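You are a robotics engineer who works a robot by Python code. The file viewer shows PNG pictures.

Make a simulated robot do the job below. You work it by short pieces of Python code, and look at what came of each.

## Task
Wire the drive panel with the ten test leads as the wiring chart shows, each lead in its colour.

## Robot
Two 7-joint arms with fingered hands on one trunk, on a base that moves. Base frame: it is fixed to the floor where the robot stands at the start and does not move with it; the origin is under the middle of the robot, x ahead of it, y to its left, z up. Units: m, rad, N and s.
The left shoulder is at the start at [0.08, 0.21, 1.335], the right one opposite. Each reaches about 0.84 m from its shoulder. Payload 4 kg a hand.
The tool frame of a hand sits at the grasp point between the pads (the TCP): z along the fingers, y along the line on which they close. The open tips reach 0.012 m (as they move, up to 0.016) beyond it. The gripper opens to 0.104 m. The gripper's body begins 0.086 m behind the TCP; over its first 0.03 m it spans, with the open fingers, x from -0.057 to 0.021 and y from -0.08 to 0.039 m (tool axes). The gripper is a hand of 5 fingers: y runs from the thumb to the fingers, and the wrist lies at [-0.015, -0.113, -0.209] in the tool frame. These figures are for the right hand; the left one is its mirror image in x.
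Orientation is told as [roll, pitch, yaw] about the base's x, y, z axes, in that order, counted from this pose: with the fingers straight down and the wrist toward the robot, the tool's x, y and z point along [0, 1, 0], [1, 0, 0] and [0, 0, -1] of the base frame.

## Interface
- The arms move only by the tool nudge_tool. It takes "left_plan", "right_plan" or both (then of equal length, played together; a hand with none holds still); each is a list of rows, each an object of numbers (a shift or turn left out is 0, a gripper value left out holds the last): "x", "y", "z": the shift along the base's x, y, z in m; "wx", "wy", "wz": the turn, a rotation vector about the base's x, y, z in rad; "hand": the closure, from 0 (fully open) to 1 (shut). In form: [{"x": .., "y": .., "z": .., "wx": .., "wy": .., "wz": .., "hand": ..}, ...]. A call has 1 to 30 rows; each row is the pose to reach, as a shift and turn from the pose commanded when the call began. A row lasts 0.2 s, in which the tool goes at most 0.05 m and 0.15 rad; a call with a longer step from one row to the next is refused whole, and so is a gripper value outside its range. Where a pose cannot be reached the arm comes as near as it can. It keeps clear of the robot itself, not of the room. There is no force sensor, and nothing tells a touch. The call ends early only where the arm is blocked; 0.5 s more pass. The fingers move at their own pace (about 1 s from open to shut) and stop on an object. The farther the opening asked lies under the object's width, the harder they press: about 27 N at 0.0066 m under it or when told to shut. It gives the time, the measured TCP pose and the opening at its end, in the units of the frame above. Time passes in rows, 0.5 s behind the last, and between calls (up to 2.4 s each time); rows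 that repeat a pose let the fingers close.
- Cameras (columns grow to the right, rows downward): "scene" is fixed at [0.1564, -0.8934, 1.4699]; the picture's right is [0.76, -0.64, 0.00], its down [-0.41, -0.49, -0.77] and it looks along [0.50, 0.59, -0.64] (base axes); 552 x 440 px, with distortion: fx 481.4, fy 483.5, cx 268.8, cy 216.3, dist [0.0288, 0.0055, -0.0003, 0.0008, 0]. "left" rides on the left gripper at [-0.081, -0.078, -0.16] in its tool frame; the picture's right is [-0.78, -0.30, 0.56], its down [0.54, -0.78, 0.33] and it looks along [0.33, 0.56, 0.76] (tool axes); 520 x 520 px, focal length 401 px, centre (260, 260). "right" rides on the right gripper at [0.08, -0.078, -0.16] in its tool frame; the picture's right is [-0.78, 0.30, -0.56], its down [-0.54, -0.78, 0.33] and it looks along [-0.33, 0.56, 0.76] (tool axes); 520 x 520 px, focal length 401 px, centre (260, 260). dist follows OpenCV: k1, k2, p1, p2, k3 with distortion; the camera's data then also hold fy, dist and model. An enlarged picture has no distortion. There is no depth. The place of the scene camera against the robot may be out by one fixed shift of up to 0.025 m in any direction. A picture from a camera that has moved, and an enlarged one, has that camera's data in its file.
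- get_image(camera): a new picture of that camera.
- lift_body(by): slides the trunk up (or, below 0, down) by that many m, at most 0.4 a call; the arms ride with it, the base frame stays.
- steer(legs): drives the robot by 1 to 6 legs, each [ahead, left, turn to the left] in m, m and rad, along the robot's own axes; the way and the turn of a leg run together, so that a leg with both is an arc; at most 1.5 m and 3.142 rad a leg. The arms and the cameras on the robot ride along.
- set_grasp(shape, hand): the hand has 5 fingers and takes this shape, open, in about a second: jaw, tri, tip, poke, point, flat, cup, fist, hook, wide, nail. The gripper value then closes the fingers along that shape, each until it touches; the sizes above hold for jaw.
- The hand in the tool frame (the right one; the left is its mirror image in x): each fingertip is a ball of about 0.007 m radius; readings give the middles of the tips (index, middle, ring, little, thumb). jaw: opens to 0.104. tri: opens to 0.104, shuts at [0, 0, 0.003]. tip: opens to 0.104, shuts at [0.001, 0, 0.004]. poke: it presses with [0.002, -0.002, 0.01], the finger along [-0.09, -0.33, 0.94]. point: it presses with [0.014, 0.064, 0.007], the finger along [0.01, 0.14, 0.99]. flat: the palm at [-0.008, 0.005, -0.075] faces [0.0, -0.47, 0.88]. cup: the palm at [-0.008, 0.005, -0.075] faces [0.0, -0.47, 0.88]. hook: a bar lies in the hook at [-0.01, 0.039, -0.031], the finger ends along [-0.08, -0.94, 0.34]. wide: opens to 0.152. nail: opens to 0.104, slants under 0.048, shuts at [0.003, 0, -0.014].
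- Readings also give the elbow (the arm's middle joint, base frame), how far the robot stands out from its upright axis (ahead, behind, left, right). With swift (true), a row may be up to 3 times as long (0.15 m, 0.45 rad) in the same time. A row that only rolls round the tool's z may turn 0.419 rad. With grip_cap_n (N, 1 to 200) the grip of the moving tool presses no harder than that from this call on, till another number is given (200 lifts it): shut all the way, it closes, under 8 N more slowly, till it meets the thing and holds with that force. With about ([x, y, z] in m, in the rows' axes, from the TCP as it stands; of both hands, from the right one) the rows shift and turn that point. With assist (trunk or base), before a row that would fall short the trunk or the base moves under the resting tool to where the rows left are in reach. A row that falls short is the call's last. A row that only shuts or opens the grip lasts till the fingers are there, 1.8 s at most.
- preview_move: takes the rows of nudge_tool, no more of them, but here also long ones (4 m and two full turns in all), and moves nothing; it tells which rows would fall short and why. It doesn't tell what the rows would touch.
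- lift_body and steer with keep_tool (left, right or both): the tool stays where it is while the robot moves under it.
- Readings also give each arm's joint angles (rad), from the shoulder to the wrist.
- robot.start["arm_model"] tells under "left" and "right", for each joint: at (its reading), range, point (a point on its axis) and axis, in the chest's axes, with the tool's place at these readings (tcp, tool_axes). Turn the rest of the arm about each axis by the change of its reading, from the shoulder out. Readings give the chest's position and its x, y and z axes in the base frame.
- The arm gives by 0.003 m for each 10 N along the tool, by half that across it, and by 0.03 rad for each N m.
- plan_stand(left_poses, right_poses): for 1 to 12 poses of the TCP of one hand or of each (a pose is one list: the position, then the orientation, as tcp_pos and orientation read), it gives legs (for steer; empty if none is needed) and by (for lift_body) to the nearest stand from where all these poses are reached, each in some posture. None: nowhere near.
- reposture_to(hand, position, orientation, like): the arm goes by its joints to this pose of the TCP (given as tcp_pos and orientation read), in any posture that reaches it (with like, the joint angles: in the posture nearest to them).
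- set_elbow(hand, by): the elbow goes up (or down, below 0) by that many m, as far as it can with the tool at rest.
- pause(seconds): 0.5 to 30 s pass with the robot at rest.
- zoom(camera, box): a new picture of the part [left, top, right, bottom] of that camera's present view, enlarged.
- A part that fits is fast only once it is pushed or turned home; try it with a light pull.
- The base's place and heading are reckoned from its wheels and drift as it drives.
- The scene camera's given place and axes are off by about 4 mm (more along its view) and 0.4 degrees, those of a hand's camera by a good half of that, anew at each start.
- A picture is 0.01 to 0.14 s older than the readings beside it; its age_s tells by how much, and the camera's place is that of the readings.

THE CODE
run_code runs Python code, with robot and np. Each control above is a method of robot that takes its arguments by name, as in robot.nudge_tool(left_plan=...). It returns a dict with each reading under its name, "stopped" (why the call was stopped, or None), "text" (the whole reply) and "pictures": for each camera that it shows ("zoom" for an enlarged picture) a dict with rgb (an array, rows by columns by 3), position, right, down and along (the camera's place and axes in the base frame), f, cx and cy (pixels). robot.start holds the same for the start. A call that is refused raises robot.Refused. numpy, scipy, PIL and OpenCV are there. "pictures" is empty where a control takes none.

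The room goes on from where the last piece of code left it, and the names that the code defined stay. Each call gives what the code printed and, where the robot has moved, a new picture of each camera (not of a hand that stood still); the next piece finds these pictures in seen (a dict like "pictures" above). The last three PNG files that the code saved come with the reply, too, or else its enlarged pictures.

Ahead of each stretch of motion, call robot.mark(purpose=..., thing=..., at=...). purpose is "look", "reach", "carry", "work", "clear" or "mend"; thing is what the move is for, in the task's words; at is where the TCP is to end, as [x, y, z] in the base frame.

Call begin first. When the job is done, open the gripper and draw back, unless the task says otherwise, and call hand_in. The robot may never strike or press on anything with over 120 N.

Request:
begin()

```text
The code runs in /workdir/runs/start0.
t: 0.0
left_tcp_pos: [0.505, 0.1234, 1.048]
left_orientation: [0.001, 0.002, 0.0]
left_gripper_width: 0.1034
left_shape: jaw
left_fingertips: [[-0.0059, 0.0576, 0.0028], [0.0113, 0.0589, 0.0045], [0.028, 0.0603, 0.0001], [0.0432, 0.0562, -0.0191], [0.0, -0.0589, 0.0014]]
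left_joint angles: [-0.133, 0.41, -0.113, 1.857, -0.105, -1.635, 0.209]
left_elbow: [0.1815, 0.1987, 1.0515]
right_tcp_pos: [0.328, -0.275, 1.0801]
right_orientation: [-0.002, -0.001, -0.002]
right_gripper_width: 0.1035
right_shape: jaw
right_fingertips: [[0.006, 0.0578, 0.0036], [-0.0107, 0.0593, 0.0044], [-0.0283, 0.0589, 0.0], [-0.0436, 0.0576, -0.019], [-0.0006, -0.0588, 0.0019]]
right_joint angles: [0.229, 0.063, 0.319, 2.468, 0.325, -1.941, -0.342]
right_elbow: [0.0823, -0.2035, 1.0355]
trunk travel left (down, up): [-0.71, 0.13]
robot x, y, heading: [-0.0008, -0.0015, -0.004]
stands out: [0.582, 0.27, 0.282, 0.337]
chest position: [0.0011, -0.0002, 1.3338]
chest axes: [[1.0, 0.0, -0.0018], [0.0, 1.0, 0.0003], [0.0018, -0.0003, 1.0]]
at 0 s; pictures: scene, right, left
```

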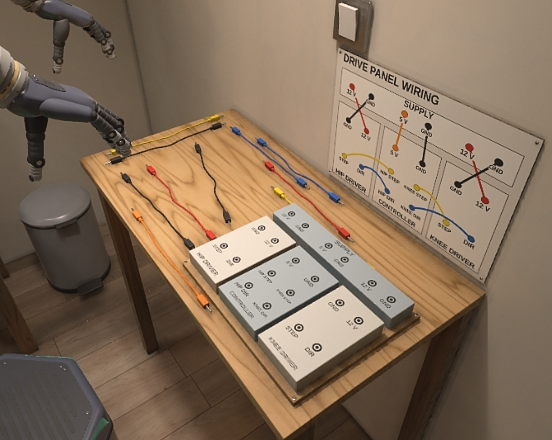

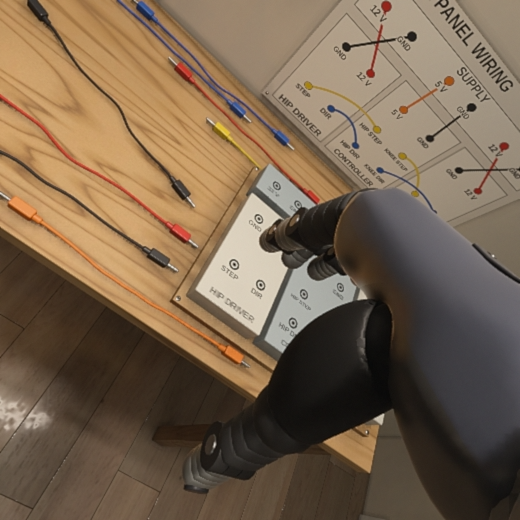

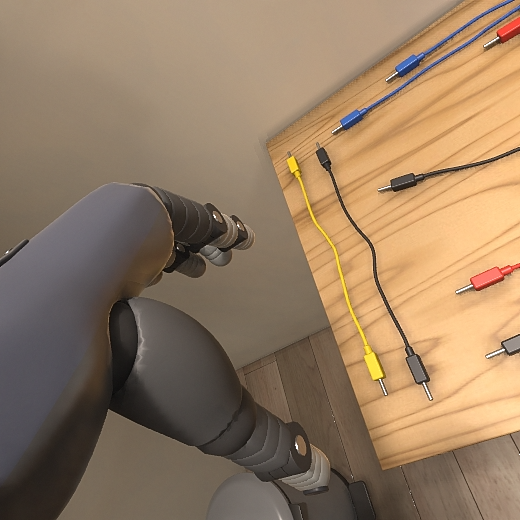

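```python
import json, os
print(robot.start.keys())
for k,v in robot.start.items():
    if k not in ('pictures','text'): print(k, v)
for c,p in robot.start['pictures'].items():
    print(c, {k:(v if k!='rgb' else v.shape) for k,v in p.items()})
print(os.getcwd(), os.listdir('.'))
r=robot.zoom(camera='scene', box=[320,40,520,290])
r=robot.zoom(camera='scene', box=[180,190,430,410])
r=robot.zoom(camera='scene', box=[80,90,350,320])
print({k:(v if k!='rgb' else v.shape) for k,v in r['pictures']['zoom'].items()})
```

```text
dict_keys(['stopped', 'text', 't', 'left_tcp_pos', 'left_orientation', 'left_gripper_width', 'left_shape', 'left_fingertips', 'left_joint angles', 'left_elbow', 'right_tcp_pos', 'right_orientation', 'right_gripper_width', 'right_shape', 'right_fingertips', 'right_joint angles', 'right_elbow', 'trunk travel left (down, up)', 'robot x, y, heading', 'stands out', 'chest position', 'chest axes', 'pictures', 'arm_model'])
stopped None
t 0.0
left_tcp_pos [0.505, 0.1234, 1.048]
left_orientation [0.001, 0.002, 0.0]
left_gripper_width 0.1034
left_shape jaw
left_fingertips [[-0.0059, 0.0576, 0.0028], [0.0113, 0.0589, 0.0045], [0.028, 0.0603, 0.0001], [0.0432, 0.0562, -0.0191], [0.0, -0.0589, 0.0014]]
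left_joint angles [-0.133, 0.41, -0.113, 1.857, -0.105, -1.635, 0.209]
left_elbow [0.1815, 0.1987, 1.0515]
right_tcp_pos [0.328, -0.275, 1.0801]
right_orientation [-0.002, -0.001, -0.002]
right_gripper_width 0.1035
right_shape jaw
right_fingertips [[0.006, 0.0578, 0.0036], [-0.0107, 0.0593, 0.0044], [-0.0283, 0.0589, 0.0], [-0.0436, 0.0576, -0.019], [-0.0006, -0.0588, 0.0019]]
right_joint angles [0.229, 0.063, 0.319, 2.468, 0.325, -1.941, -0.342]
right_elbow [0.0823, -0.2035, 1.0355]
trunk travel left (down, up) [-0.71, 0.13]
robot x, y, heading [-0.0008, -0.0015, -0.004]
stands out [0.582, 0.27, 0.282, 0.337]
chest position [0.0011, -0.0002, 1.3338]
chest axes [[1.0, 0.0, -0.0018], [0.0, 1.0, 0.0003], [0.0018, -0.0003, 1.0]]
arm_model {'left': {'at': [-0.13282, 0.41015, -0.11292, 1.85773, -0.10542, -1.63555, 0.20961], 'range': [[-1.8675, 1.8675], [-1.15192, 2.16421], [-2.56563, 2.56563], [0.03491, 2.56563], [-2.86234, 2.86234], [-2.00713, 2.00713], [-3.00197, 3.00197]], 'point': [[0.0775, 0.2104, 0.0702], [0.0776, 0.2104, 0.0002], [0.1133, 0.2056, -0.0823], [0.1789, 0.1991, -0.2827], [0.2372, 0.1815, -0.2058], [0.388, 0.1391, -0.0751], [0.4302, 0.1391, -0.1309]], 'axis': [[-0.0018, 0.0003, 1.0], [-0.1324, -0.9912, 0.0001], [-0.3969, 0.0531, 0.9163], [-0.2339, -0.9712, -0.045], [-0.739, 0.2077, -0.6409], [-0.166, -0.9781, -0.1255], [-0.6037, 0.0002, 0.7972]], 'slides': [False, False, False, False, False, False, False], 'tcp': [0.5019, 0.1241, -0.284], 'tool_axes': [[0.0001, 1.0, -0.0002], [1.0, -0.0001, 0.0024], [0.0024, -0.0002, -1.0]]}, 'right': {'at': [0.22794, 0.0637, 0.31957, 2.46824, 0.32411, -1.94046, -0.34208], 'range': [[-1.8675, 1.8675], [-1.15192, 2.16421], [-2.56563, 2.56563], [0.03491, 2.56563], [-2.86234, 2.86234], [-2.00713, 2.00713], [-3.00197, 3.00197]],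 'point': [[0.0775, -0.2096, 0.0703], [0.0776, -0.2096, 0.0003], [0.0833, -0.2109, -0.0895], [0.0797, -0.2036, -0.3003], [0.1118, -0.2253, -0.2102], [0.21, -0.2892, -0.0432], [0.2523, -0.2892, -0.099]], 'axis': [[0.0018, -0.0003, -1.0], [-0.226, -0.9741, -0.0001], [0.0638, -0.0147, -0.9979], [-0.5199, -0.854, -0.0207], [0.4814, -0.3129, 0.8188], [-0.2681, -0.9419, -0.2023], [0.6042, -0.0009, -0.7968]], 'slides': [False, False, False, False, False, False, False], 'tcp': [0.3241, -0.2743, -0.2521], 'tool_axes': [[0.0009, 1.0, -0.0004], [1.0, -0.0009, 0.003], [0.003, -0.0004, -1.0]]}}
scene {'position': array([ 0.1564, -0.8934,  1.4699]), 'right': array([ 0.7645, -0.6447,  0.    ]), 'down': array([-0.4122, -0.4888, -0.7688]), 'along': array([ 0.4956,  0.5878, -0.6395]), 'f': 481.4, 'cx': 268.8, 'cy': 216.3, 'fy': 483.5, 'dist': array([ 0.0288,  0.0055, -0.0003,  0.0008,  0.    ]), 'model': 'radial', 'age_s': 0.134, 'rgb': (440, 552, 3)}
right {'position': array([ 0.2504, -0.1959,  1.2394]), 'right': array([ 0.2954, -0.7762,  0.5571]), 'down': array([-0.7774, -0.5342, -0.332 ]), 'along': array([ 0.5553, -0.335 , -0.7612]), 'f': 401.2, 'cx': 260.0, 'cy': 260.0, 'age_s': 0.11, 'rgb': (520, 520, 3)}
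left {'position': array([0.427 , 0.0436, 1.2078]), 'right': array([-0.2975, -0.7758, -0.5565]), 'down': array([-0.7768,  0.5355, -0.3313]), 'along': array([ 0.555 ,  0.3337, -0.7619]), 'f': 401.2, 'cx': 260.0, 'cy': 260.0, 'age_s': 0.133, 'rgb': (520, 520, 3)}
/workdir/runs/start0 ['now.json', '.link', '.new', '.mark', '.shown', 'printed.txt', 'pics']
{'position': array([ 0.1564, -0.8934,  1.4699]), 'right': array([ 0.7645, -0.6447,  0.    ]), 'down': array([-0.4122, -0.4888, -0.7688]), 'along': array([ 0.4956,  0.5878, -0.6395]), 'f': 932.9, 'cx': 379.6, 'cy': 242.9, 'age_s': 0.134, 'rgb': (443, 552, 3)}
at 0 s; pictures: 002_zoom.png, 003_zoom.png, 004_zoom.png
```

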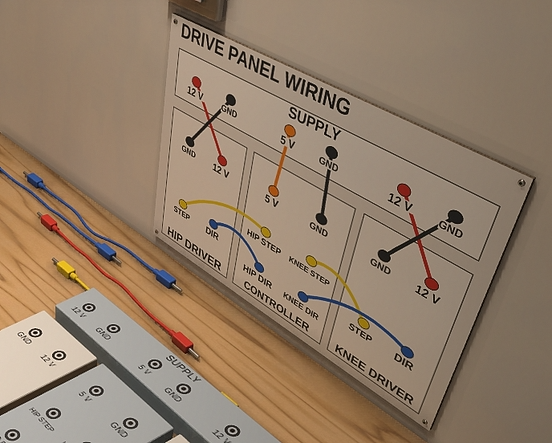

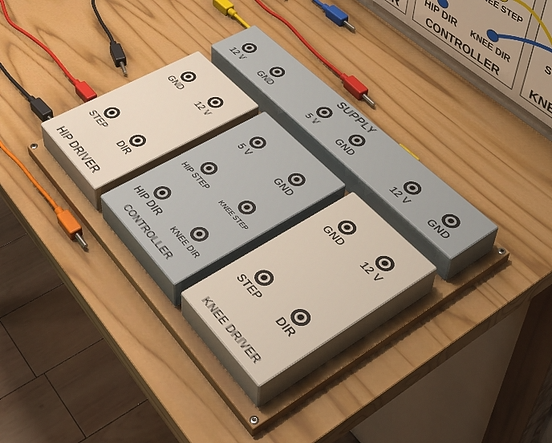

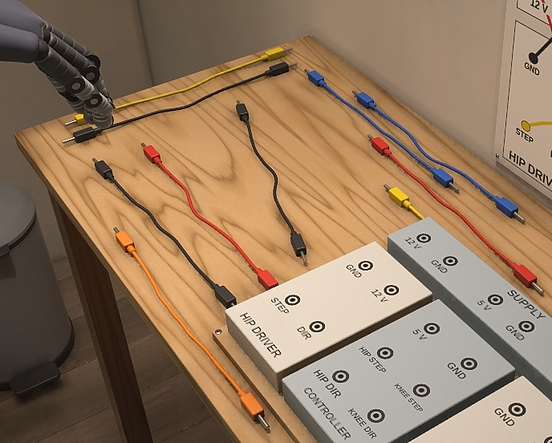

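```python
import numpy as np, cv2
from PIL import Image
from scipy.spatial.transform import Rotation as Rot
S0=robot.start['pictures']
def ray(p,u,v):
    f=p['f']; fy=p.get('fy',f)
    if 'dist' in p and p['dist'] is not None:
        K=np.array([[f,0,p['cx']],[0,fy,p['cy']],[0,0,1.]])
        x,y=cv2.undistortPoints(np.array([[[u,v]]],float),K,np.array(p['dist'],float))[0,0]
    else:
        x=(u-p['cx'])/f; y=(v-p['cy'])/fy
    d=x*np.array(p['right'])+y*np.array(p['down'])+np.array(p['along'])
    return np.array(p['position'],float), d/np.linalg.norm(d)
def onz(p,u,v,z):
    o,d=ray(p,u,v); return o+d*(z-o[2])/d[2]
def proj(p,X):
    X=np.asarray(X,float); d=X-np.array(p['position'])
    x=d@p['right']; y=d@p['down']; z=d@p['along']
    x=x/z;y=y/z
    if 'dist' in p and p['dist'] is not None:
        k1,k2,p1,p2,k3=p['dist']; r2=x*x+y*y; s=1+k1*r2+k2*r2*r2+k3*r2**3
        x,y=x*s+2*p1*x*y+p2*(r2+2*x*x), y*s+p1*(r2+2*y*y)+2*p2*x*y
    return np.stack([p['f']*x+p['cx'], p.get('fy',p['f'])*y+p['cy']],-1)
def tri(obs):
    A=np.zeros((3,3));b=np.zeros(3);rs=[]
    for p,u,v in obs:
        o,d=ray(p,u,v); M=np.eye(3)-np.outer(d,d); A+=M;b+=M@o; rs.append((o,M))
    X=np.linalg.solve(A,b)
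    return X,[float(np.linalg.norm(M@(X-o))) for o,M in rs]
def Z(cam,box):
    return robot.zoom(camera=cam,box=[int(b) for b in box])['pictures']['zoom']
def save(name,img):
    Image.fromarray(np.ascontiguousarray(img)).save(name)
np.set_printoptions(precision=4,suppress=True,linewidth=160)
za=Z('left',[345,320,445,420])
zb=Z('left',[440,240,520,380])
zc=Z('right',[130,170,330,370])
for z in (za,zb,zc): print({k:(v if k!='rgb' else v.shape) for k,v in z.items()})
```

```text
{'position': array([0.427 , 0.0436, 1.2078]), 'right': array([-0.2975, -0.7758, -0.5565]), 'down': array([-0.7768,  0.5355, -0.3313]), 'along': array([ 0.555 ,  0.3337, -0.7619]), 'f': 2086.4, 'cx': -442.0, 'cy': -312.0, 'age_s': 0.133, 'rgb': (520, 520, 3)}
{'position': array([0.427 , 0.0436, 1.2078]), 'right': array([-0.2975, -0.7758, -0.5565]), 'down': array([-0.7768,  0.5355, -0.3313]), 'along': array([ 0.555 ,  0.3337, -0.7619]), 'f': 1490.3, 'cx': -445.7, 'cy': 74.3, 'age_s': 0.133, 'rgb': (520, 520, 3)}
{'position': array([ 0.2504, -0.1959,  1.2394]), 'right': array([ 0.2954, -0.7762,  0.5571]), 'down': array([-0.7774, -0.5342, -0.332 ]), 'along': array([ 0.5553, -0.335 , -0.7612]), 'f': 1043.2, 'cx': 338.0, 'cy': 234.0, 'age_s': 0.11, 'rgb': (520, 520, 3)}
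at 0 s; pictures: 005_zoom.png, 006_zoom.png, 007_zoom.png
```

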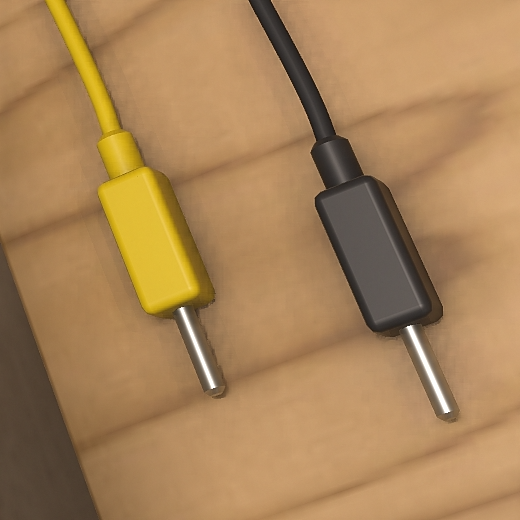

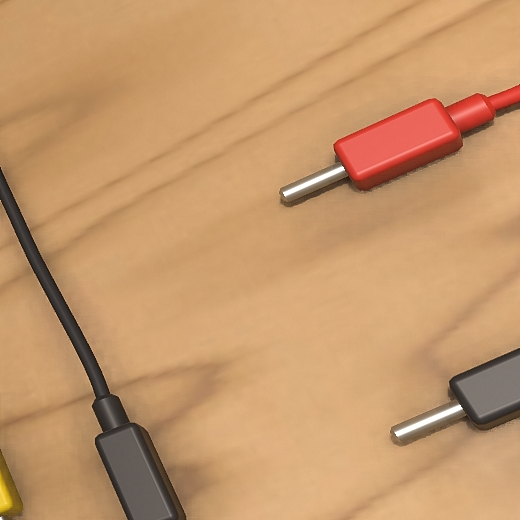

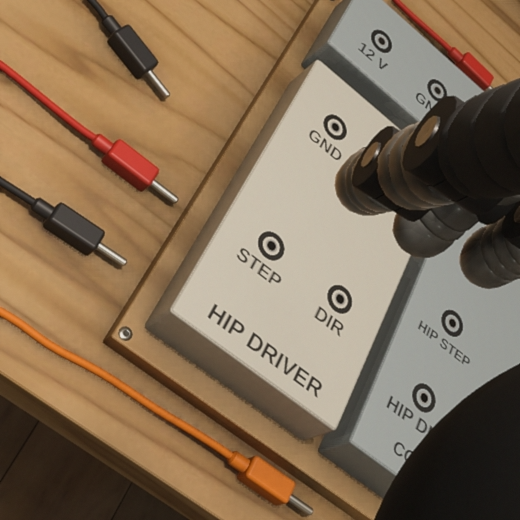

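```python
zl1=Z('left',[320,0,520,200])
zr1=Z('right',[0,0,260,260])
zs1=Z('scene',[180,100,350,240])
```

```text
at 0 s; pictures: 008_zoom.png, 009_zoom.png, 010_zoom.png
```

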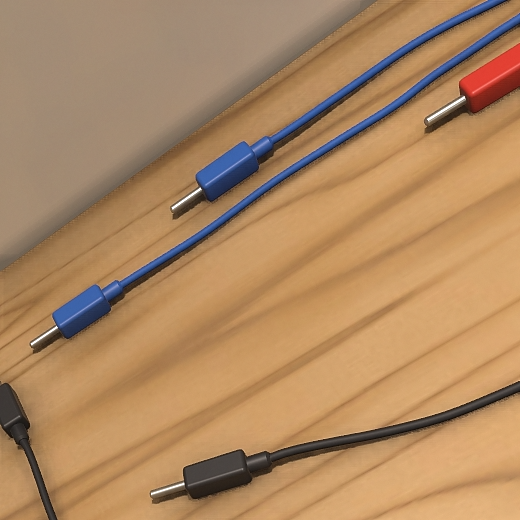

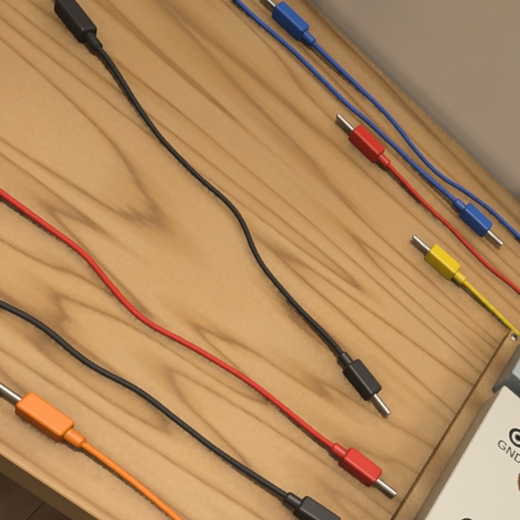

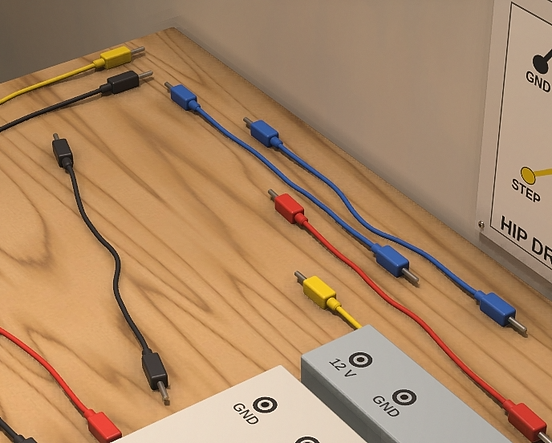

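```python
pairs={'redtip':[(zl1,427,122),(zr1,339,117),(zs1,270,191)],
'blue2body':[(zl1,228,170),(zr1,290,20),(zs1,263,131)],
'blue2neck':[(zl1,270,142),(zr1,313,42),(zs1,282,146)],
'blkneck':[(zl1,270,459),(zr1,99,50),(zs1,71,173)],
'blkbody':[(zl1,216,474),(zr1,75,17),(zs1,63,153)]}
for k,o in pairs.items():
    X,e=tri(o[:2]); X3,e3=tri(o)
    os_,d=ray(*o[2]); off=(X-os_)-((X-os_)@d)*d
    print(k,X,np.round(e,4),'scene off',off)
```

```text
redtip [ 0.7895 -0.1302  0.7997] [0.0016 0.0016] scene off [-0.0017 -0.0116 -0.0154]
blue2body [ 0.837  -0.0616  0.8032] [0.002 0.002] scene off [-0.0025 -0.0103 -0.016 ]
blue2neck [ 0.8361 -0.0827  0.802 ] [0.0018 0.0018] scene off [-0.0039 -0.0079 -0.0139]
blkneck [0.6913 0.0019 0.7977] [0.0008 0.0008] scene off [-0.0008 -0.0082 -0.0119]
blkbody [0.6983 0.0228 0.8009] [0.0007 0.0007] scene off [-0.0013 -0.0091 -0.0139]
at 0 s; pictures: none, as the robot has not moved
```

```python
zp1=Z('scene',[185,200,325,312])
zp2=Z('scene',[255,225,425,361])
zp3=Z('scene',[210,280,370,408])
```

```text
at 0 s; pictures: 011_zoom.png, 012_zoom.png, 013_zoom.png
```

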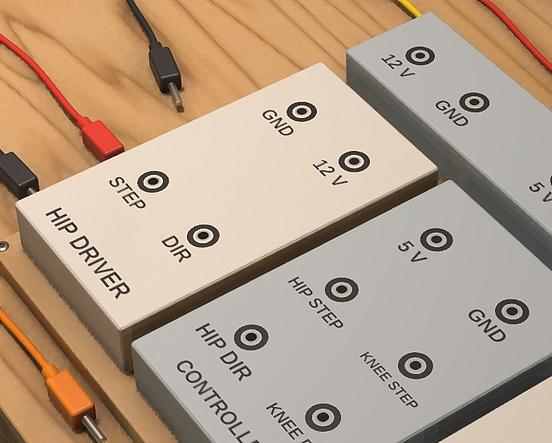

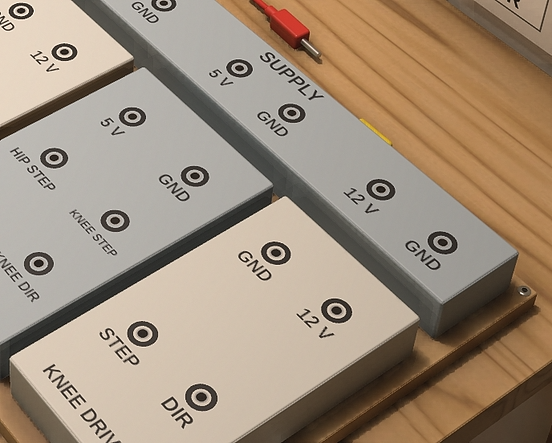

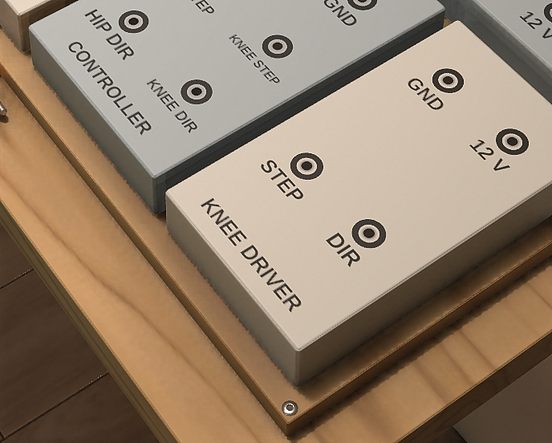

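```python
zs2=Z('scene',[80,110,240,238])
zs3=Z('scene',[150,200,290,312])
zr2=Z('right',[200,150,380,330])
```

```text
at 0 s; pictures: 014_zoom.png, 015_zoom.png, 016_zoom.png
```

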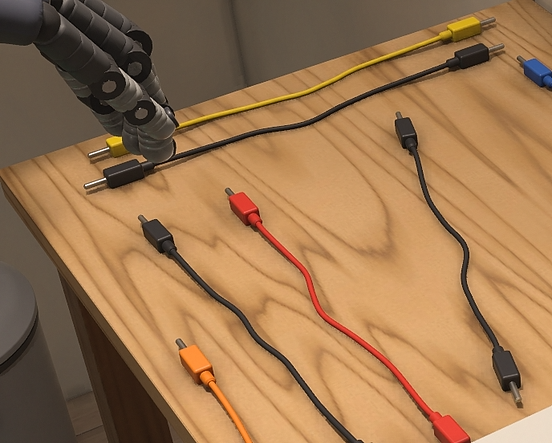

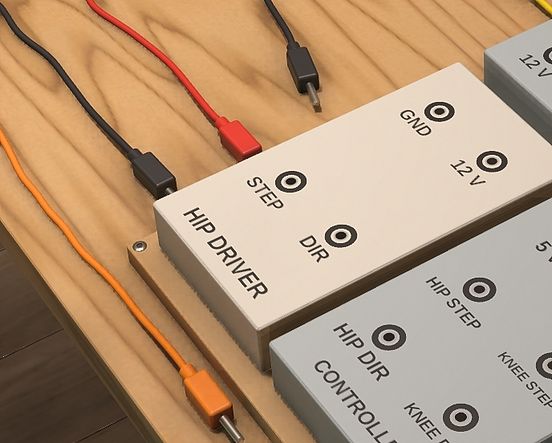

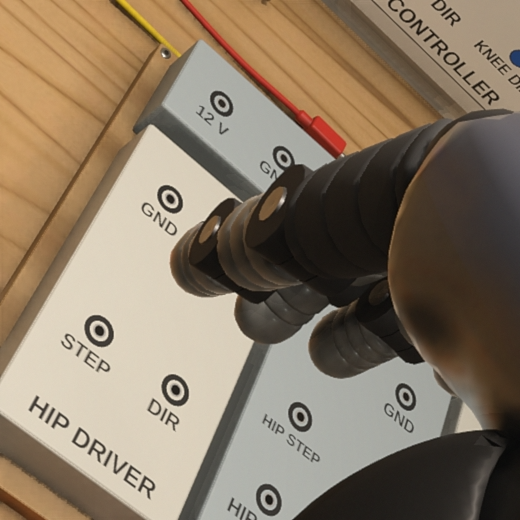

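```python
from scipy.optimize import least_squares
def refine_sock(p,u,v,r=22):
    g=cv2.cvtColor(p['rgb'],cv2.COLOR_RGB2GRAY).astype(float)
    u0,v0=int(round(u)),int(round(v))
    x0,y0=max(0,u0-r),max(0,v0-r)
    w=g[y0:v0+r+1,x0:u0+r+1]
    lo,hi=np.percentile(w,3),np.percentile(w,80)
    m=(w<(lo+hi)/2).astype(np.uint8)
    n,lab,st,ce=cv2.connectedComponentsWithStats(m)
    best=min(range(1,n),key=lambda i:np.hypot(ce[i][0]+x0-u,ce[i][1]+y0-v)+(0 if st[i,4]<0.06*w.size else 5))
    return ce[best][0]+x0+0.5,ce[best][1]+y0+0.5
SO={'S12a':[(zp1,420,56),(zr2,221,103)],'SGa':[(zp1,474,102),(zr2,283,158)],
'HG':[(zp1,301,111),(zr2,170,199)],'H12':[(zp1,354,161),(zp2,63,52)],
'HS':[(zp1,152,181),(zr2,99,331)],'HD':[(zp1,203,236),(zr2,175,389)],
'C5':[(zp1,436,240),(zp2,132,117)],'CG':[(zp1,512,311),(zp2,194,176),(zr2,405,397)],
'CHS':[(zp1,341,290),(zr2,300,417)],'CHD':[(zp1,250,337),(zr2,268,500)],
'CKS':[(zp1,415,365),(zp3,277,47)],'CKD':[(zp1,323,417),(zp3,196,91)],
'S5':[(zp2,239,68)],'SGb':[(zp2,291,113)],'S12c':[(zp2,380,189)],'SGc':[(zp2,442,243)],
'KG':[(zp2,275,253),(zp3,447,80)],'K12':[(zp2,336,310),(zp3,512,142)],
'KS':[(zp2,142,333),(zp3,306,166)],'KD':[(zp2,201,397),(zp3,368,234)]}
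SOr={k:[(p,)+refine_sock(p,u,v) for p,u,v in o] for k,o in SO.items()}
for k in SO: print(k,[(round(a[1]-b[1],1),round(a[2]-b[2],1)) for a,b in zip(SOr[k],SO[k])])
# pin tips (axis height)
TP={'red2_L':[(zl1,427,122),(zr1,339,117),(zs1,270,191)],
'blue2_L':[(zl1,173,210),(zs1,246,119)],
'blue1_L':[(zl1,33,346),(zs1,167,83)],
'blkM_L':[(zl1,153,496),(zs1,54,136),(zs2,397,114)],
'blkM_R':[(zr1,387,414),(zs1,167,402)],
'blue1_R':[(zr1,500,245),(zs1,416,282)],
'yel2_L':[(zr1,414,238),(zs1,297,274)],
'blue2_R':[(zs1,524,331)],
'yel1_N':[(za,218,391),(zs2,91,155)],
'blkF_N':[(za,449,415),(zs2,86,188)],
'yel1_F':[(zs1,143,49),(zs2,494,21)],
'blkF_F':[(zs1,151,74),(zs2,502,46)],
'red1_L':[(zb,285,196),(zs2,227,190)],
'blk1_L':[(zb,397,435),(zs2,141,218)],
'or_L':[(zs2,179,341)],
'or_R':[(zc,309,511),(zs3,238,439)],
'red1_R':[(zc,175,201),(zr1,393,494)],
'blk1_R':[(zc,123,264)],
'red2_R':[(zp2,320,58)]}
def camid(p):
    for c in S0:
        if np.allclose(p['position'],S0[c]['position'],atol=1e-3): return c
def adj(p,t,w):
    q=dict(p); R=Rot.from_rotvec(w).as_matrix()
    q['position']=np.array(p['position'])+t
    for k in ('right','down','along'): q[k]=R@np.array(p[k])
    return q
names=list(SOr)+list(TP); OB={**SOr,**TP}
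def unpack(x):
    return {'scene':x[0:6],'left':x[6:12],'right':x[12:18]},x[18],x[19],x[20:].reshape(-1,2)
def res(x):
    C,zs,zt,P=unpack(x); r=[]
    for i,n in enumerate(names):
        X=np.r_[P[i],zs if n in SOr else zt]
        for p,u,v in OB[n]:
            c=C[camid(p)]; q=adj(p,c[:3],c[3:])
            r+=list((proj(q,X)-[u,v])/(0.7 if n in SOr else 1.5))
    r+=list(C['scene'][:3]/0.015)+list(C['scene'][3:]/0.005)
    for c in ('left','right'): r+=list(C[c][:3]/0.002)+list(C[c][3:]/0.003)
    return np.array(r)
x0=np.r_[np.zeros(18),0.835,0.8,np.array([onz(*OB[n][0],0.82)[:2] for n in names]).ravel()]
s=least_squares(res,x0,x_scale=0.001)
C,zs,zt,P=unpack(s.x); print(C,zs,zt,np.sqrt(np.mean(s.fun**2)))
print('sd',np.sqrt(np.diag(np.linalg.inv(s.jac.T@s.jac)))[:22])
PT={n:np.r_[P[i],zs if n in SOr else zt] for i,n in enumerate(names)}
for n in names: print(n,PT[n])
```

```text
S12a [(np.float64(0.2), np.float64(-0.2)), (np.float64(0.9), np.float64(0.6))]
SGa [(np.float64(0.4), np.float64(0.1)), (np.float64(1.0), np.float64(0.4))]
HG [(np.float64(0.9), np.float64(0.3)), (np.float64(0.6), np.float64(0.0))]
H12 [(np.float64(0.2), np.float64(0.4)), (np.float64(1.5), np.float64(0.1))]
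HS [(np.float64(1.2), np.float64(0.5)), (np.float64(0.5), np.float64(-0.2))]
HD [(np.float64(0.3), np.float64(-0.4)), (np.float64(0.7), np.float64(1.0))]
C5 [(np.float64(0.5), np.float64(-0.5)), (np.float64(0.5), np.float64(-0.3))]
CG [(np.float64(0.1), np.float64(0.2)), (np.float64(1.0), np.float64(-0.1)), (np.float64(1.0), np.float64(-0.3))]
CHS [(np.float64(0.6), np.float64(-0.6)), (np.float64(0.5), np.float64(-0.1))]
CHD [(np.float64(1.2), np.float64(-0.0)), (np.float64(1.2), np.float64(-0.2))]
CKS [(np.float64(0.5), np.float64(0.4)), (np.float64(0.6), np.float64(-0.8))]
CKD [(np.float64(0.1), np.float64(0.1)), (np.float64(0.6), np.float64(0.5))]
S5 [(np.float64(0.6), np.float64(0.2))]
SGb [(np.float64(0.7), np.float64(0.0))]
S12c [(np.float64(0.9), np.float64(0.5))]
SGc [(np.float64(0.7), np.float64(-0.5))]
KG [(np.float64(1.0), np.float64(-0.2)), (np.float64(1.1), np.float64(0.2))]
K12 [(np.float64(0.6), np.float64(0.5)), (np.float64(0.4), np.float64(-0.5))]
KS [(np.float64(0.7), np.float64(0.6)), (np.float64(0.6), np.float64(-0.3))]
KD [(np.float64(0.4), np.float64(0.1)), (np.float64(0.9), np.float64(-0.8))]
{'scene': array([ 0.0071,  0.0011, -0.0092, -0.0017,  0.0098,  0.0007]), 'left': array([ 0.0009, -0.0008, -0.0021, -0.    ,  0.0006, -0.0003]), 'right': array([-0.001 ,  0.0007,  0.0023, -0.0003, -0.0025,  0.0006])} 0.8427509848249721 0.8059944880359641 0.3852876550246691
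sd [0.0035 0.0084 0.0045 0.0024 0.0025 0.0027 0.0018 0.0018 0.0017 0.0028 0.0027 0.0026 0.0017 0.0018 0.0017 0.0024 0.0023 0.0023 0.0043 0.0046 0.0039 0.0032]
S12a [ 0.6712 -0.354   0.8428]
SGa [ 0.6676 -0.3977  0.8428]
HG [ 0.5986 -0.3478  0.8428]
H12 [ 0.5948 -0.3916  0.8428]
HS [ 0.5139 -0.3407  0.8428]
HD [ 0.5102 -0.3844  0.8428]
C5 [ 0.5894 -0.4553  0.8428]
CG [ 0.5849 -0.509   0.8428]
CHS [ 0.5366 -0.4508  0.8428]
CHD [ 0.4889 -0.4468  0.8428]
CKS [ 0.5321 -0.5046  0.8428]
CKD [ 0.4843 -0.5006  0.8428]
S5 [ 0.6618 -0.4664  0.8428]
SGb [ 0.6581 -0.5102  0.8428]
S12c [ 0.6523 -0.579   0.8428]
SGc [ 0.6486 -0.6228  0.8428]
KG [ 0.5796 -0.5727  0.8428]
K12 [ 0.5758 -0.6166  0.8428]
KS [ 0.4948 -0.5656  0.8428]
KD [ 0.4911 -0.6094  0.8428]
red2_L [ 0.7842 -0.1284  0.806 ]
blue2_L [ 0.8365 -0.0332  0.806 ]
blue1_L [0.8215 0.0554 0.806 ]
blkM_L [0.7034 0.0482 0.806 ]
blkM_R [ 0.5789 -0.2697  0.806 ]
blue1_R [ 0.7891 -0.2831  0.806 ]
yel2_L [ 0.7308 -0.222   0.806 ]
blue2_R [ 0.8064 -0.3715  0.806 ]
yel1_N [0.5036 0.1451 0.806 ]
blkF_N [0.4841 0.1105 0.806 ]
yel1_F [0.8419 0.1177 0.806 ]
blkF_F [0.8221 0.0792 0.806 ]
red1_L [0.5578 0.0417 0.806 ]
blk1_L [0.4964 0.0513 0.806 ]
or_L [ 0.4523 -0.0868  0.806 ]
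or_R [ 0.4221 -0.4243  0.806 ]
red1_R [ 0.5285 -0.2973  0.806 ]
blk1_R [ 0.4831 -0.289   0.806 ]
red2_R [ 0.7349 -0.4664  0.806 ]
at 0 s; pictures: none, as the robot has not moved
```

```python
def fix0(p):
    c=C[camid(p)]; return adj(p,c[:3],c[3:])
q=fix0(za)
for nm,pts,z in [('top yellow',[(98,184),(150,168),(200,299),(148,316)],zt+0.006),('top black',[(315,196),(371,177),(431,315),(375,333)],zt+0.006),('pin blk',[(413,327),(450,420)],zt),('pin yel',[(186,309),(219,396)],zt),('boot blk',[(343,178),(327,140)],zt),('pinw',[(420,375),(441,367)],zt),('cable',[(292,80),(310,72)],zt)]:
    X=np.array([onz(q,u,v,z) for u,v in pts]); print(nm,np.linalg.norm(X-np.roll(X,-1,0),axis=1))
def topview(p,z,xr=(0.38,0.92),yr=(-0.72,0.2),s=1200):
    xs=np.arange(xr[1],xr[0],-1/s); ys=np.arange(yr[1],yr[0],-1/s)
    X,Y=np.meshgrid(xs,ys,indexing='ij'); Pp=np.stack([X,Y,np.full_like(X,z)],-1)
    uv=proj(p,Pp).astype(np.float32)-0.5
    return cv2.remap(p['rgb'],uv[...,0],uv[...,1],cv2.INTER_CUBIC)
zall=Z('scene',[70,80,500,440])
img=topview(fix0(zall),zt)
for x in np.arange(0.4,0.92,0.1):
    v=int((0.92-x)*1200); cv2.line(img,(0,v),(img.shape[1],v),(255,255,255),1); cv2.putText(img,'%.1f'%x,(2,v-3),0,0.5,(255,255,255))
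for y in np.arange(-0.7,0.2,0.1):
    u=int((0.2-y)*1200); cv2.line(img,(u,0),(u,img.shape[0]),(255,255,255),1); cv2.putText(img,'%.1f'%y,(u+2,14),0,0.5,(255,255,255))
save('top.png',img)
```

```text
top yellow [0.0106 0.0253 0.0103 0.0258]
top black [0.0105 0.025  0.01   0.0252]
pin blk [0.016 0.016]
pin yel [0.0162 0.0162]
boot blk [0.0074 0.0074]
pinw [0.0038 0.0038]
cable [0.0036 0.0036]
at 0 s; pictures: top.png
```

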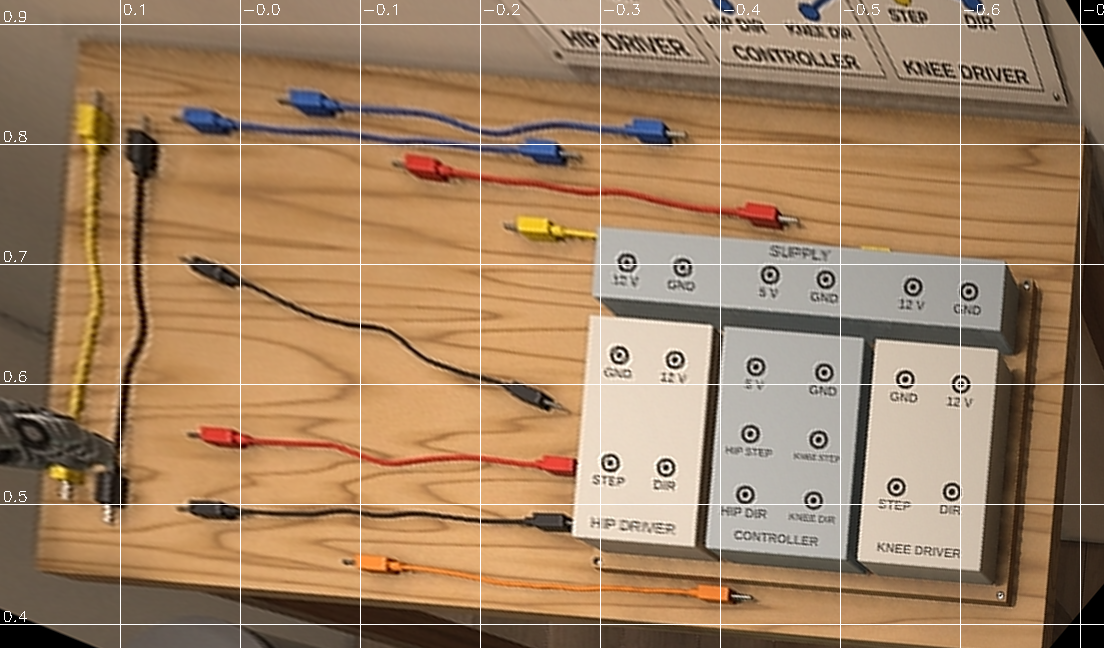

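```python
robot.mark(purpose='reach',thing='test lead plug',at=[0.505,0.123,1.048])
r=robot.set_grasp(shape='tip',hand='left')
print(r['text'])
zh=Z('scene',[0,0,140,112])
zh2=Z('scene',[0,50,180,194])
```

```text
t: 0.9
left_tcp_pos: [0.5049, 0.1229, 1.048]
left_orientation: [0.001, 0.002, 0.0]
left_gripper_width: 0.1032
left_shape: tip
left_fingertips: [[-0.0009, 0.0578, 0.0024], [0.0086, -0.0038, -0.0418], [0.0261, -0.0083, -0.0495], [0.0378, -0.009, -0.0561], [0.0, -0.0589, 0.0014]]
left_joint angles: [-0.134, 0.41, -0.113, 1.857, -0.106, -1.637, 0.211]
left_elbow: [0.1815, 0.1987, 1.0515]
right_tcp_pos: [0.3281, -0.2748, 1.0801]
right_orientation: [-0.002, 0.001, -0.002]
right_gripper_width: 0.1035
right_shape: jaw
right_fingertips: [[0.006, 0.0578, 0.0036], [-0.0107, 0.0593, 0.0044], [-0.0283, 0.0589, 0.0], [-0.0436, 0.0576, -0.019], [-0.0006, -0.0588, 0.0019]]
right_joint angles: [0.227, 0.065, 0.318, 2.468, 0.323, -1.941, -0.34]
right_elbow: [0.0823, -0.2035, 1.0355]
trunk travel left (down, up): [-0.71, 0.13]
robot x, y, heading: [-0.0008, -0.0015, -0.004]
stands out: [0.572, 0.27, 0.282, 0.337]
chest position: [0.001, -0.0002, 1.3338]
chest axes: [[1.0, 0.0, -0.0017], [0.0, 1.0, 0.0003], [0.0017, -0.0003, 1.0]]
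at 1 s; pictures: scene, 019_zoom.png, 020_zoom.png
```

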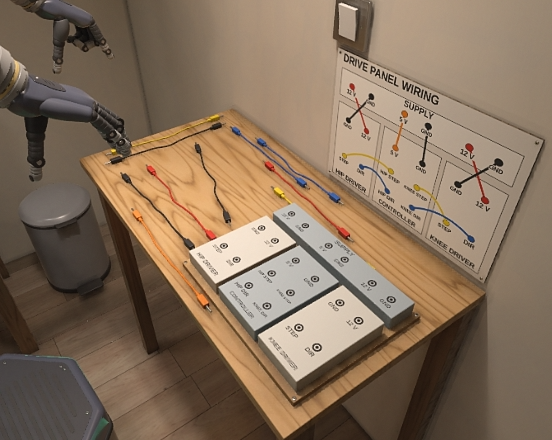

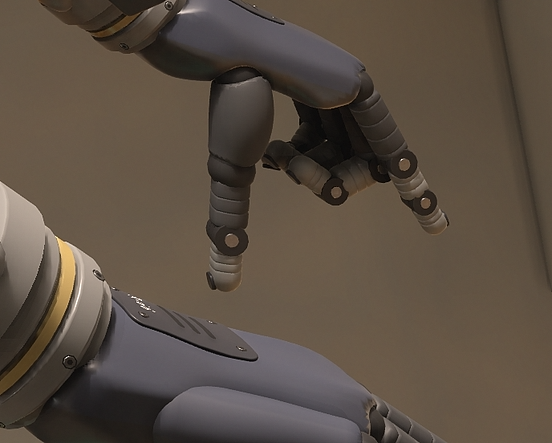

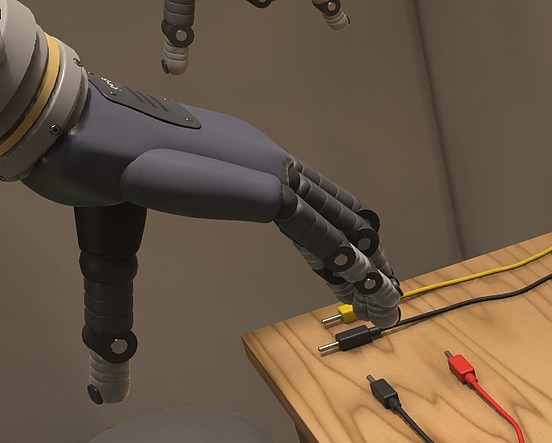

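```python
sc=adj(seen['scene'],C['scene'][:3],C['scene'][3:])
print(proj(sc,S0['left']['position']),proj(sc,S0['right']['position']))
zh3=Z('scene',[25,0,117,74])
il=robot.get_image(camera='left')['pictures']['left']
zh4=Z('left',[100,170,360,430])
save('a.png',zh3['rgb']);save('b.png',il['rgb']);save('c.png',zh4['rgb'])
```

```text
[37.3689 -2.7759] [-44.4686  43.4134]
at 1 s; pictures: a.png, b.png, c.png
```

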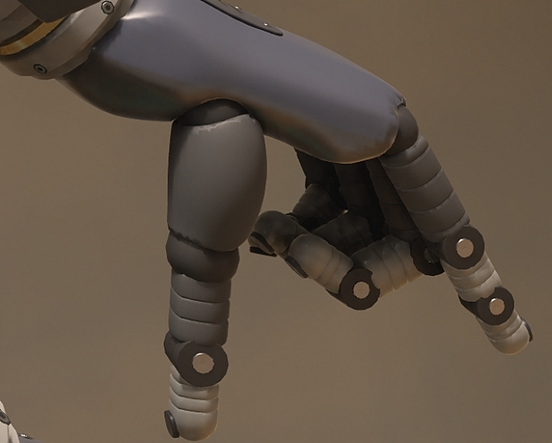

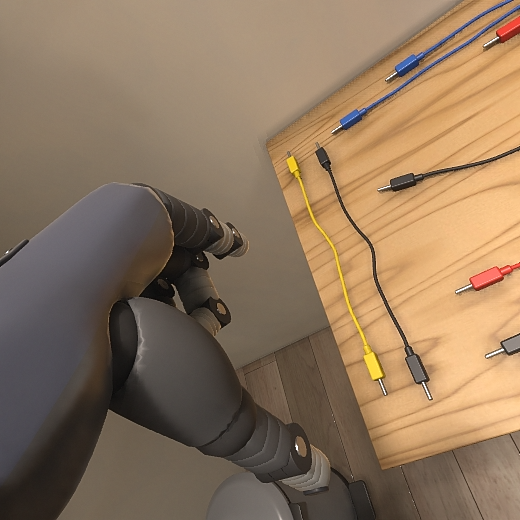

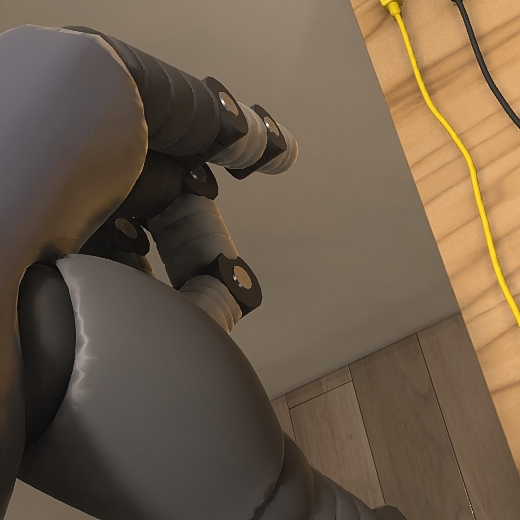

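```python
R0=np.array([[0,1,0],[1,0,0],[0,0,-1.]]).T
def Rof(o): return Rot.from_euler('xyz',o).as_matrix()@R0
def oof(R): return Rot.from_matrix(R@R0.T).as_euler('xyz')
ST=r
pl=np.array(r['left_tcp_pos']);Rl=Rof(r['left_orientation'])
a_=adj(zh3,C['scene'][:3],C['scene'][3:]); c_=adj(zh4,C['left'][:3],C['left'][3:]); b_=adj(il,C['left'][:3],C['left'][3:])
for n,o in {'midDIP':[(a_,359,289),(c_,242,277)],'midPIP':[(a_,429,258),(c_,196,177)],'idxPIP':[(a_,464,247),(c_,228,104)],'idxDIP':[(a_,496,306),(c_,271,127)],'thIP':[(a_,202,363),(b_,301,445)]}.items():
    X,e=tri(o); print(n,Rl.T@(X-pl),np.round(e,4))
for n,(u,v) in {'idxMCP':(400,125),'thbase':(218,115),'thMCP':(203,255),'thtip':(193,417),'idxtip':(510,333),'wrist':(40,20),'heel':(120,110)}.items():
    o,d=ray(a_,u,v); o=Rl.T@(o-pl); d=Rl.T@d; print(n,o+d*(-0.002-o[0])/d[0])
AM=robot.start['arm_model']
def fk(h,q):
    m=AM[h]; R=np.eye(3); t=np.zeros(3); ax=[];pt=[]
    for i in range(7):
        a=np.array(m['axis'][i]);a=a/np.linalg.norm(a); p=np.array(m['point'][i])
        ax.append(R@a); pt.append(R@p+t)
        Ri=Rot.from_rotvec(a*(q[i]-m['at'][i])).as_matrix()
        t=t+R@(p-Ri@p); R=R@Ri
    return R@np.array(m['tcp'])+t, R@np.array(m['tool_axes']).T, np.array(ax), np.array(pt)
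def ik(h,p,R,chest,q0,yaw=0,it=60,qref=None):
    Rz=Rot.from_euler('z',-yaw).as_matrix()
    p=Rz@(np.array(p)-chest); R=Rz@R
    rg=np.array(AM[h]['range']); q=np.array(q0,float); mid=rg.mean(1); half=(rg[:,1]-rg[:,0])/2
    for k in range(it):
        x,Rx,ax,pt=fk(h,q)
        e=np.r_[p-x,0.3*Rot.from_matrix(R@Rx.T).as_rotvec()]
        J=np.r_[np.cross(ax,x-pt).T,0.3*ax.T]
        Ji=J.T@np.linalg.inv(J@J.T+1e-4*np.eye(6))
        g=-((q-mid)/half)**5*0.3
        if qref is not None: g=g-0.05*(q-qref)
        dq=Ji@e+(np.eye(7)-Ji@J)@g*(k<it-8)
        n=np.abs(dq).max()
        if n>0.3: dq*=0.3/n
        q=np.clip(q+dq,rg[:,0]+0.02,rg[:,1]-0.02)
    x,Rx,ax,pt=fk(h,q)
    err=np.linalg.norm(p-x)+0.3*np.linalg.norm(Rot.from_matrix(R@Rx.T).as_rotvec())
    return q,err,(Rz.T@pt.T).T+chest
for h in ('left','right'):
    x,Rx,_,_=fk(h,r[h+'_joint angles']); print(x+r['chest position'],r[h+'_tcp_pos'])
```

```text
midDIP [ 0.003   0.0087 -0.0258] [0.0004 0.0004]
midPIP [ 0.0051  0.0367 -0.0294] [0.0006 0.0006]
idxPIP [-0.013   0.0428 -0.0366] [0.0002 0.0002]
idxDIP [-0.0094  0.051  -0.0124] [0.0002 0.0002]
thIP [-0.0091 -0.054  -0.0196] [0.0004 0.0004]
idxMCP [-0.002   0.0344 -0.0773]
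thbase [-0.002  -0.0248 -0.0933]
thMCP [-0.002  -0.042  -0.0513]
thtip [-0.002  -0.0604  0.    ]
idxtip [-0.002   0.0567  0.0013]
wrist [-0.002  -0.0707 -0.1321]
heel [-0.002  -0.0548 -0.1013]
[0.5025 0.1235 1.0493] [0.5049, 0.1229, 1.048]
[ 0.3254 -0.2741  1.0819] [0.3281, -0.2748, 1.0801]
at 1 s; pictures: none, as the robot has not moved
```

```python
zc1=Z('scene',[320,90,440,186]); zc2=Z('right',[250,0,450,200])
SG={'left':1,'right':-1}
DN=np.array([0,0,-1.])
def Rpick(h,az,a):
    n=np.array([np.cos(az),np.sin(az),0]); x=SG[h]*(np.cos(a)*n-np.sin(a)*DN); z=np.sin(a)*n+np.cos(a)*DN
    return np.stack([x,np.cross(z,x),z],1)
def Rins(h,az,a):
    L=np.array([np.cos(az),np.sin(az),0]); z=np.sin(a)*DN-np.cos(a)*L; x=SG[h]*(np.cos(a)*DN+np.sin(a)*L)
    return np.stack([x,np.cross(z,x),z],1)
D=np.deg2rad
PK={'or':((0.450,-0.116,85),(0.426,-0.395,-97)),'blk1':((0.496,0.022,90),(0.485,-0.26,-94)),'red1':((0.556,0.013,86),(0.532,-0.268,-96)),
'blkM':((0.695,0.02,68),(0.59,-0.243,-112)),'yel2':((0.729,-0.25,85),None),'red2':((0.78,-0.157,82),None),'blue1':((0.819,0.027,86),(0.792,-0.254,-96)),
'blue2':((0.834,-0.062,85),(0.808,-0.342,-95)),'blkF':((0.793,0.081,-4),None),'yel1':((0.813,0.12,-4),None)}
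import time
q0={'left':np.array(r['left_joint angles']),'right':np.array(r['right_joint angles'])}
def marg(h,q):
    rg=np.array(AM[h]['range']); return np.minimum(q-rg[:,0],rg[:,1]-q).min()
t0=time.time()
for chest in [(0.1,-0.3,1.33),(0.1,-0.3,1.2),(0.1,-0.2,1.2),(0.15,-0.25,1.25)]:
    chest=np.array(chest); print('chest',chest)
    out=[]
    for n,(l,rr) in PK.items():
        for h,p in (('left',l),('right',rr)):
            if p is None: continue
            q,e,pt=ik(h,[p[0],p[1],0.808],Rpick(h,D(p[2]),D(45)),chest,q0[h],it=40)
            out.append('%s%s:%.3f/%.2f'%(n,h[0].upper(),e,marg(h,q)))
    print(' '.join(out))
    for h,azs in (('left',(60,90,135,180)),('right',(-60,-90,-135,-180))):
        for az in azs:
            out=[]
            for n in ('S12a','SGc','HS','KD','CG'):
                q,e,pt=ik(h,PT[n]+[0,0,0.016],Rins(h,D(az),D(45)),chest,q0[h],it=40)
                out.append('%s:%.3f/%.2f'%(n,e,marg(h,q)))
            print(h,az,' '.join(out))
print(time.time()-t0)
```

```text
chest [ 0.1  -0.3   1.33]
orL:0.000/0.81 orR:0.000/0.26 blk1L:0.000/0.93 blk1R:0.000/0.37 red1L:0.000/1.09 red1R:0.000/0.19 blkML:0.000/0.93 blkMR:0.484/0.02 yel2L:0.324/0.02 red2L:0.156/0.02 blue1L:0.353/0.02 blue1R:0.587/0.02 blue2L:0.150/0.02 blue2R:0.605/0.02 blkFL:0.440/0.02 yel1L:0.528/0.02
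left 60 S12a:0.000/0.30 SGc:0.346/0.02 HS:0.000/0.93 KD:0.000/0.65 CG:0.000/0.58
left 90 S12a:0.000/0.90 SGc:0.172/0.02 HS:0.000/1.03 KD:0.000/0.81 CG:0.000/0.91
left 135 S12a:0.000/0.80 SGc:0.238/0.02 HS:0.000/0.59 KD:0.071/0.02 CG:0.000/0.38
left 180 S12a:0.088/0.02 SGc:0.743/0.02 HS:0.000/0.04 KD:0.620/0.02 CG:0.438/0.02
right -60 S12a:0.000/0.34 SGc:0.335/0.02 HS:0.000/0.71 KD:0.000/0.22 CG:0.000/0.46
right -90 S12a:0.000/0.97 SGc:0.000/0.58 HS:0.000/0.97 KD:0.000/0.42 CG:0.000/0.77
right -135 S12a:0.000/1.08 SGc:0.000/1.24 HS:0.000/0.49 KD:0.000/0.80 CG:0.000/0.95
right -180 S12a:0.000/0.20 SGc:0.000/0.69 HS:0.000/0.24 KD:0.000/0.39 CG:0.000/0.50
chest [ 0.1 -0.3  1.2]
orL:0.000/0.60 orR:0.000/0.03 blk1L:0.000/0.65 blk1R:0.000/0.17 red1L:0.000/0.79 red1R:0.000/0.24 blkML:0.000/1.15 blkMR:0.156/0.02 yel2L:0.000/0.53 red2L:0.000/0.59 blue1L:0.000/0.49 blue1R:0.474/0.02 blue2L:0.000/0.24 blue2R:0.439/0.02 blkFL:0.231/0.02 yel1L:0.287/0.02
left 60 S12a:0.000/0.78 SGc:0.040/0.02 HS:0.000/0.67 KD:0.000/1.10 CG:0.000/1.03
left 90 S12a:0.000/1.09 SGc:0.000/0.61 HS:0.000/0.66 KD:0.000/1.00 CG:0.000/1.21
left 135 S12a:0.000/0.97 SGc:0.181/0.02 HS:0.000/0.72 KD:0.000/0.51 CG:0.000/0.74
left 180 S12a:0.000/0.39 SGc:0.634/0.02 HS:0.000/0.18 KD:0.454/0.02 CG:0.201/0.02
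right -60 S12a:0.000/0.59 SGc:0.000/0.29 HS:0.000/0.47 KD:0.000/0.19 CG:0.000/0.33
right -90 S12a:0.000/0.91 SGc:0.000/0.48 HS:0.000/0.61 KD:0.000/0.20 CG:0.000/0.53
right -135 S12a:0.000/0.94 SGc:0.000/0.90 HS:0.000/0.54 KD:0.000/0.49 CG:0.000/0.59
right -180 S12a:0.000/0.48 SGc:0.000/0.85 HS:0.000/0.08 KD:0.000/0.44 CG:0.000/0.53
chest [ 0.1 -0.2  1.2]
orL:0.000/0.21 orR:0.000/0.44 blk1L:0.000/0.62 blk1R:0.000/0.18 red1L:0.000/0.68 red1R:0.000/0.28 blkML:0.000/1.06 blkMR:0.000/0.27 yel2L:0.273/0.02 red2L:0.012/0.02 blue1L:0.000/0.37 blue1R:0.374/0.02 blue2L:0.041/0.02 blue2R:0.248/0.02 blkFL:0.000/0.45 yel1L:0.079/0.02
left 60 S12a:0.000/0.71 SGc:0.268/0.02 HS:0.000/0.89 KD:0.000/0.61 CG:0.000/0.70
left 90 S12a:0.000/1.14 SGc:0.319/0.02 HS:0.000/0.83 KD:0.000/0.72 CG:0.000/0.96
left 135 S12a:0.000/0.93 SGc:0.572/0.02 HS:0.000/0.58 KD:0.340/0.02 CG:0.000/0.47
left 180 S12a:0.210/0.02 SGc:0.832/0.02 HS:0.000/0.22 KD:0.711/0.02 CG:0.535/0.02
right -60 S12a:0.000/0.46 SGc:0.361/0.02 HS:0.000/0.27 KD:0.000/0.14 CG:0.000/0.25
right -90 S12a:0.000/0.73 SGc:0.000/0.43 HS:0.000/0.66 KD:0.000/0.19 CG:0.000/0.39
right -135 S12a:0.000/0.86 SGc:0.000/0.89 HS:0.000/0.42 KD:0.000/0.69 CG:0.000/0.70
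right -180 S12a:0.000/0.56 SGc:0.000/0.95 HS:0.000/0.65 KD:0.000/0.49 CG:0.000/0.69
chest [ 0.15 -0.25  1.25]
orL:0.000/0.53 orR:0.000/0.57 blk1L:0.000/0.73 blk1R:0.000/0.11 red1L:0.000/0.84 red1R:0.000/0.20 blkML:0.000/1.11 blkMR:0.000/0.22 yel2L:0.000/0.37 red2L:0.000/0.57 blue1L:0.000/0.65 blue1R:0.402/0.02 blue2L:0.000/0.39 blue2R:0.088/0.02 blkFL:0.000/0.28 yel1L:0.098/0.02
left 60 S12a:0.000/0.93 SGc:0.245/0.02 HS:0.000/0.92 KD:0.000/0.91 CG:0.000/0.98
left 90 S12a:0.000/1.22 SGc:0.000/0.33 HS:0.000/0.75 KD:0.000/0.83 CG:0.000/1.13
left 135 S12a:0.000/0.88 SGc:0.356/0.02 HS:0.000/0.62 KD:0.011/0.02 CG:0.000/0.51
left 180 S12a:0.000/0.12 SGc:0.729/0.02 HS:0.000/0.16 KD:0.623/0.02 CG:0.395/0.02
right -60 S12a:0.000/0.53 SGc:0.000/0.13 HS:0.000/0.40 KD:0.000/0.08 CG:0.000/0.24
right -90 S12a:0.000/0.90 SGc:0.000/0.43 HS:0.000/0.64 KD:0.000/0.12 CG:0.000/0.45
right -135 S12a:0.000/0.86 SGc:0.000/0.98 HS:0.000/0.38 KD:0.000/0.68 CG:0.000/0.65
right -180 S12a:0.000/0.45 SGc:0.000/0.88 HS:0.000/0.48 KD:0.000/0.47 CG:0.000/0.70
9.037487506866455
at 1 s; pictures: 025_zoom.png, 026_zoom.png
```

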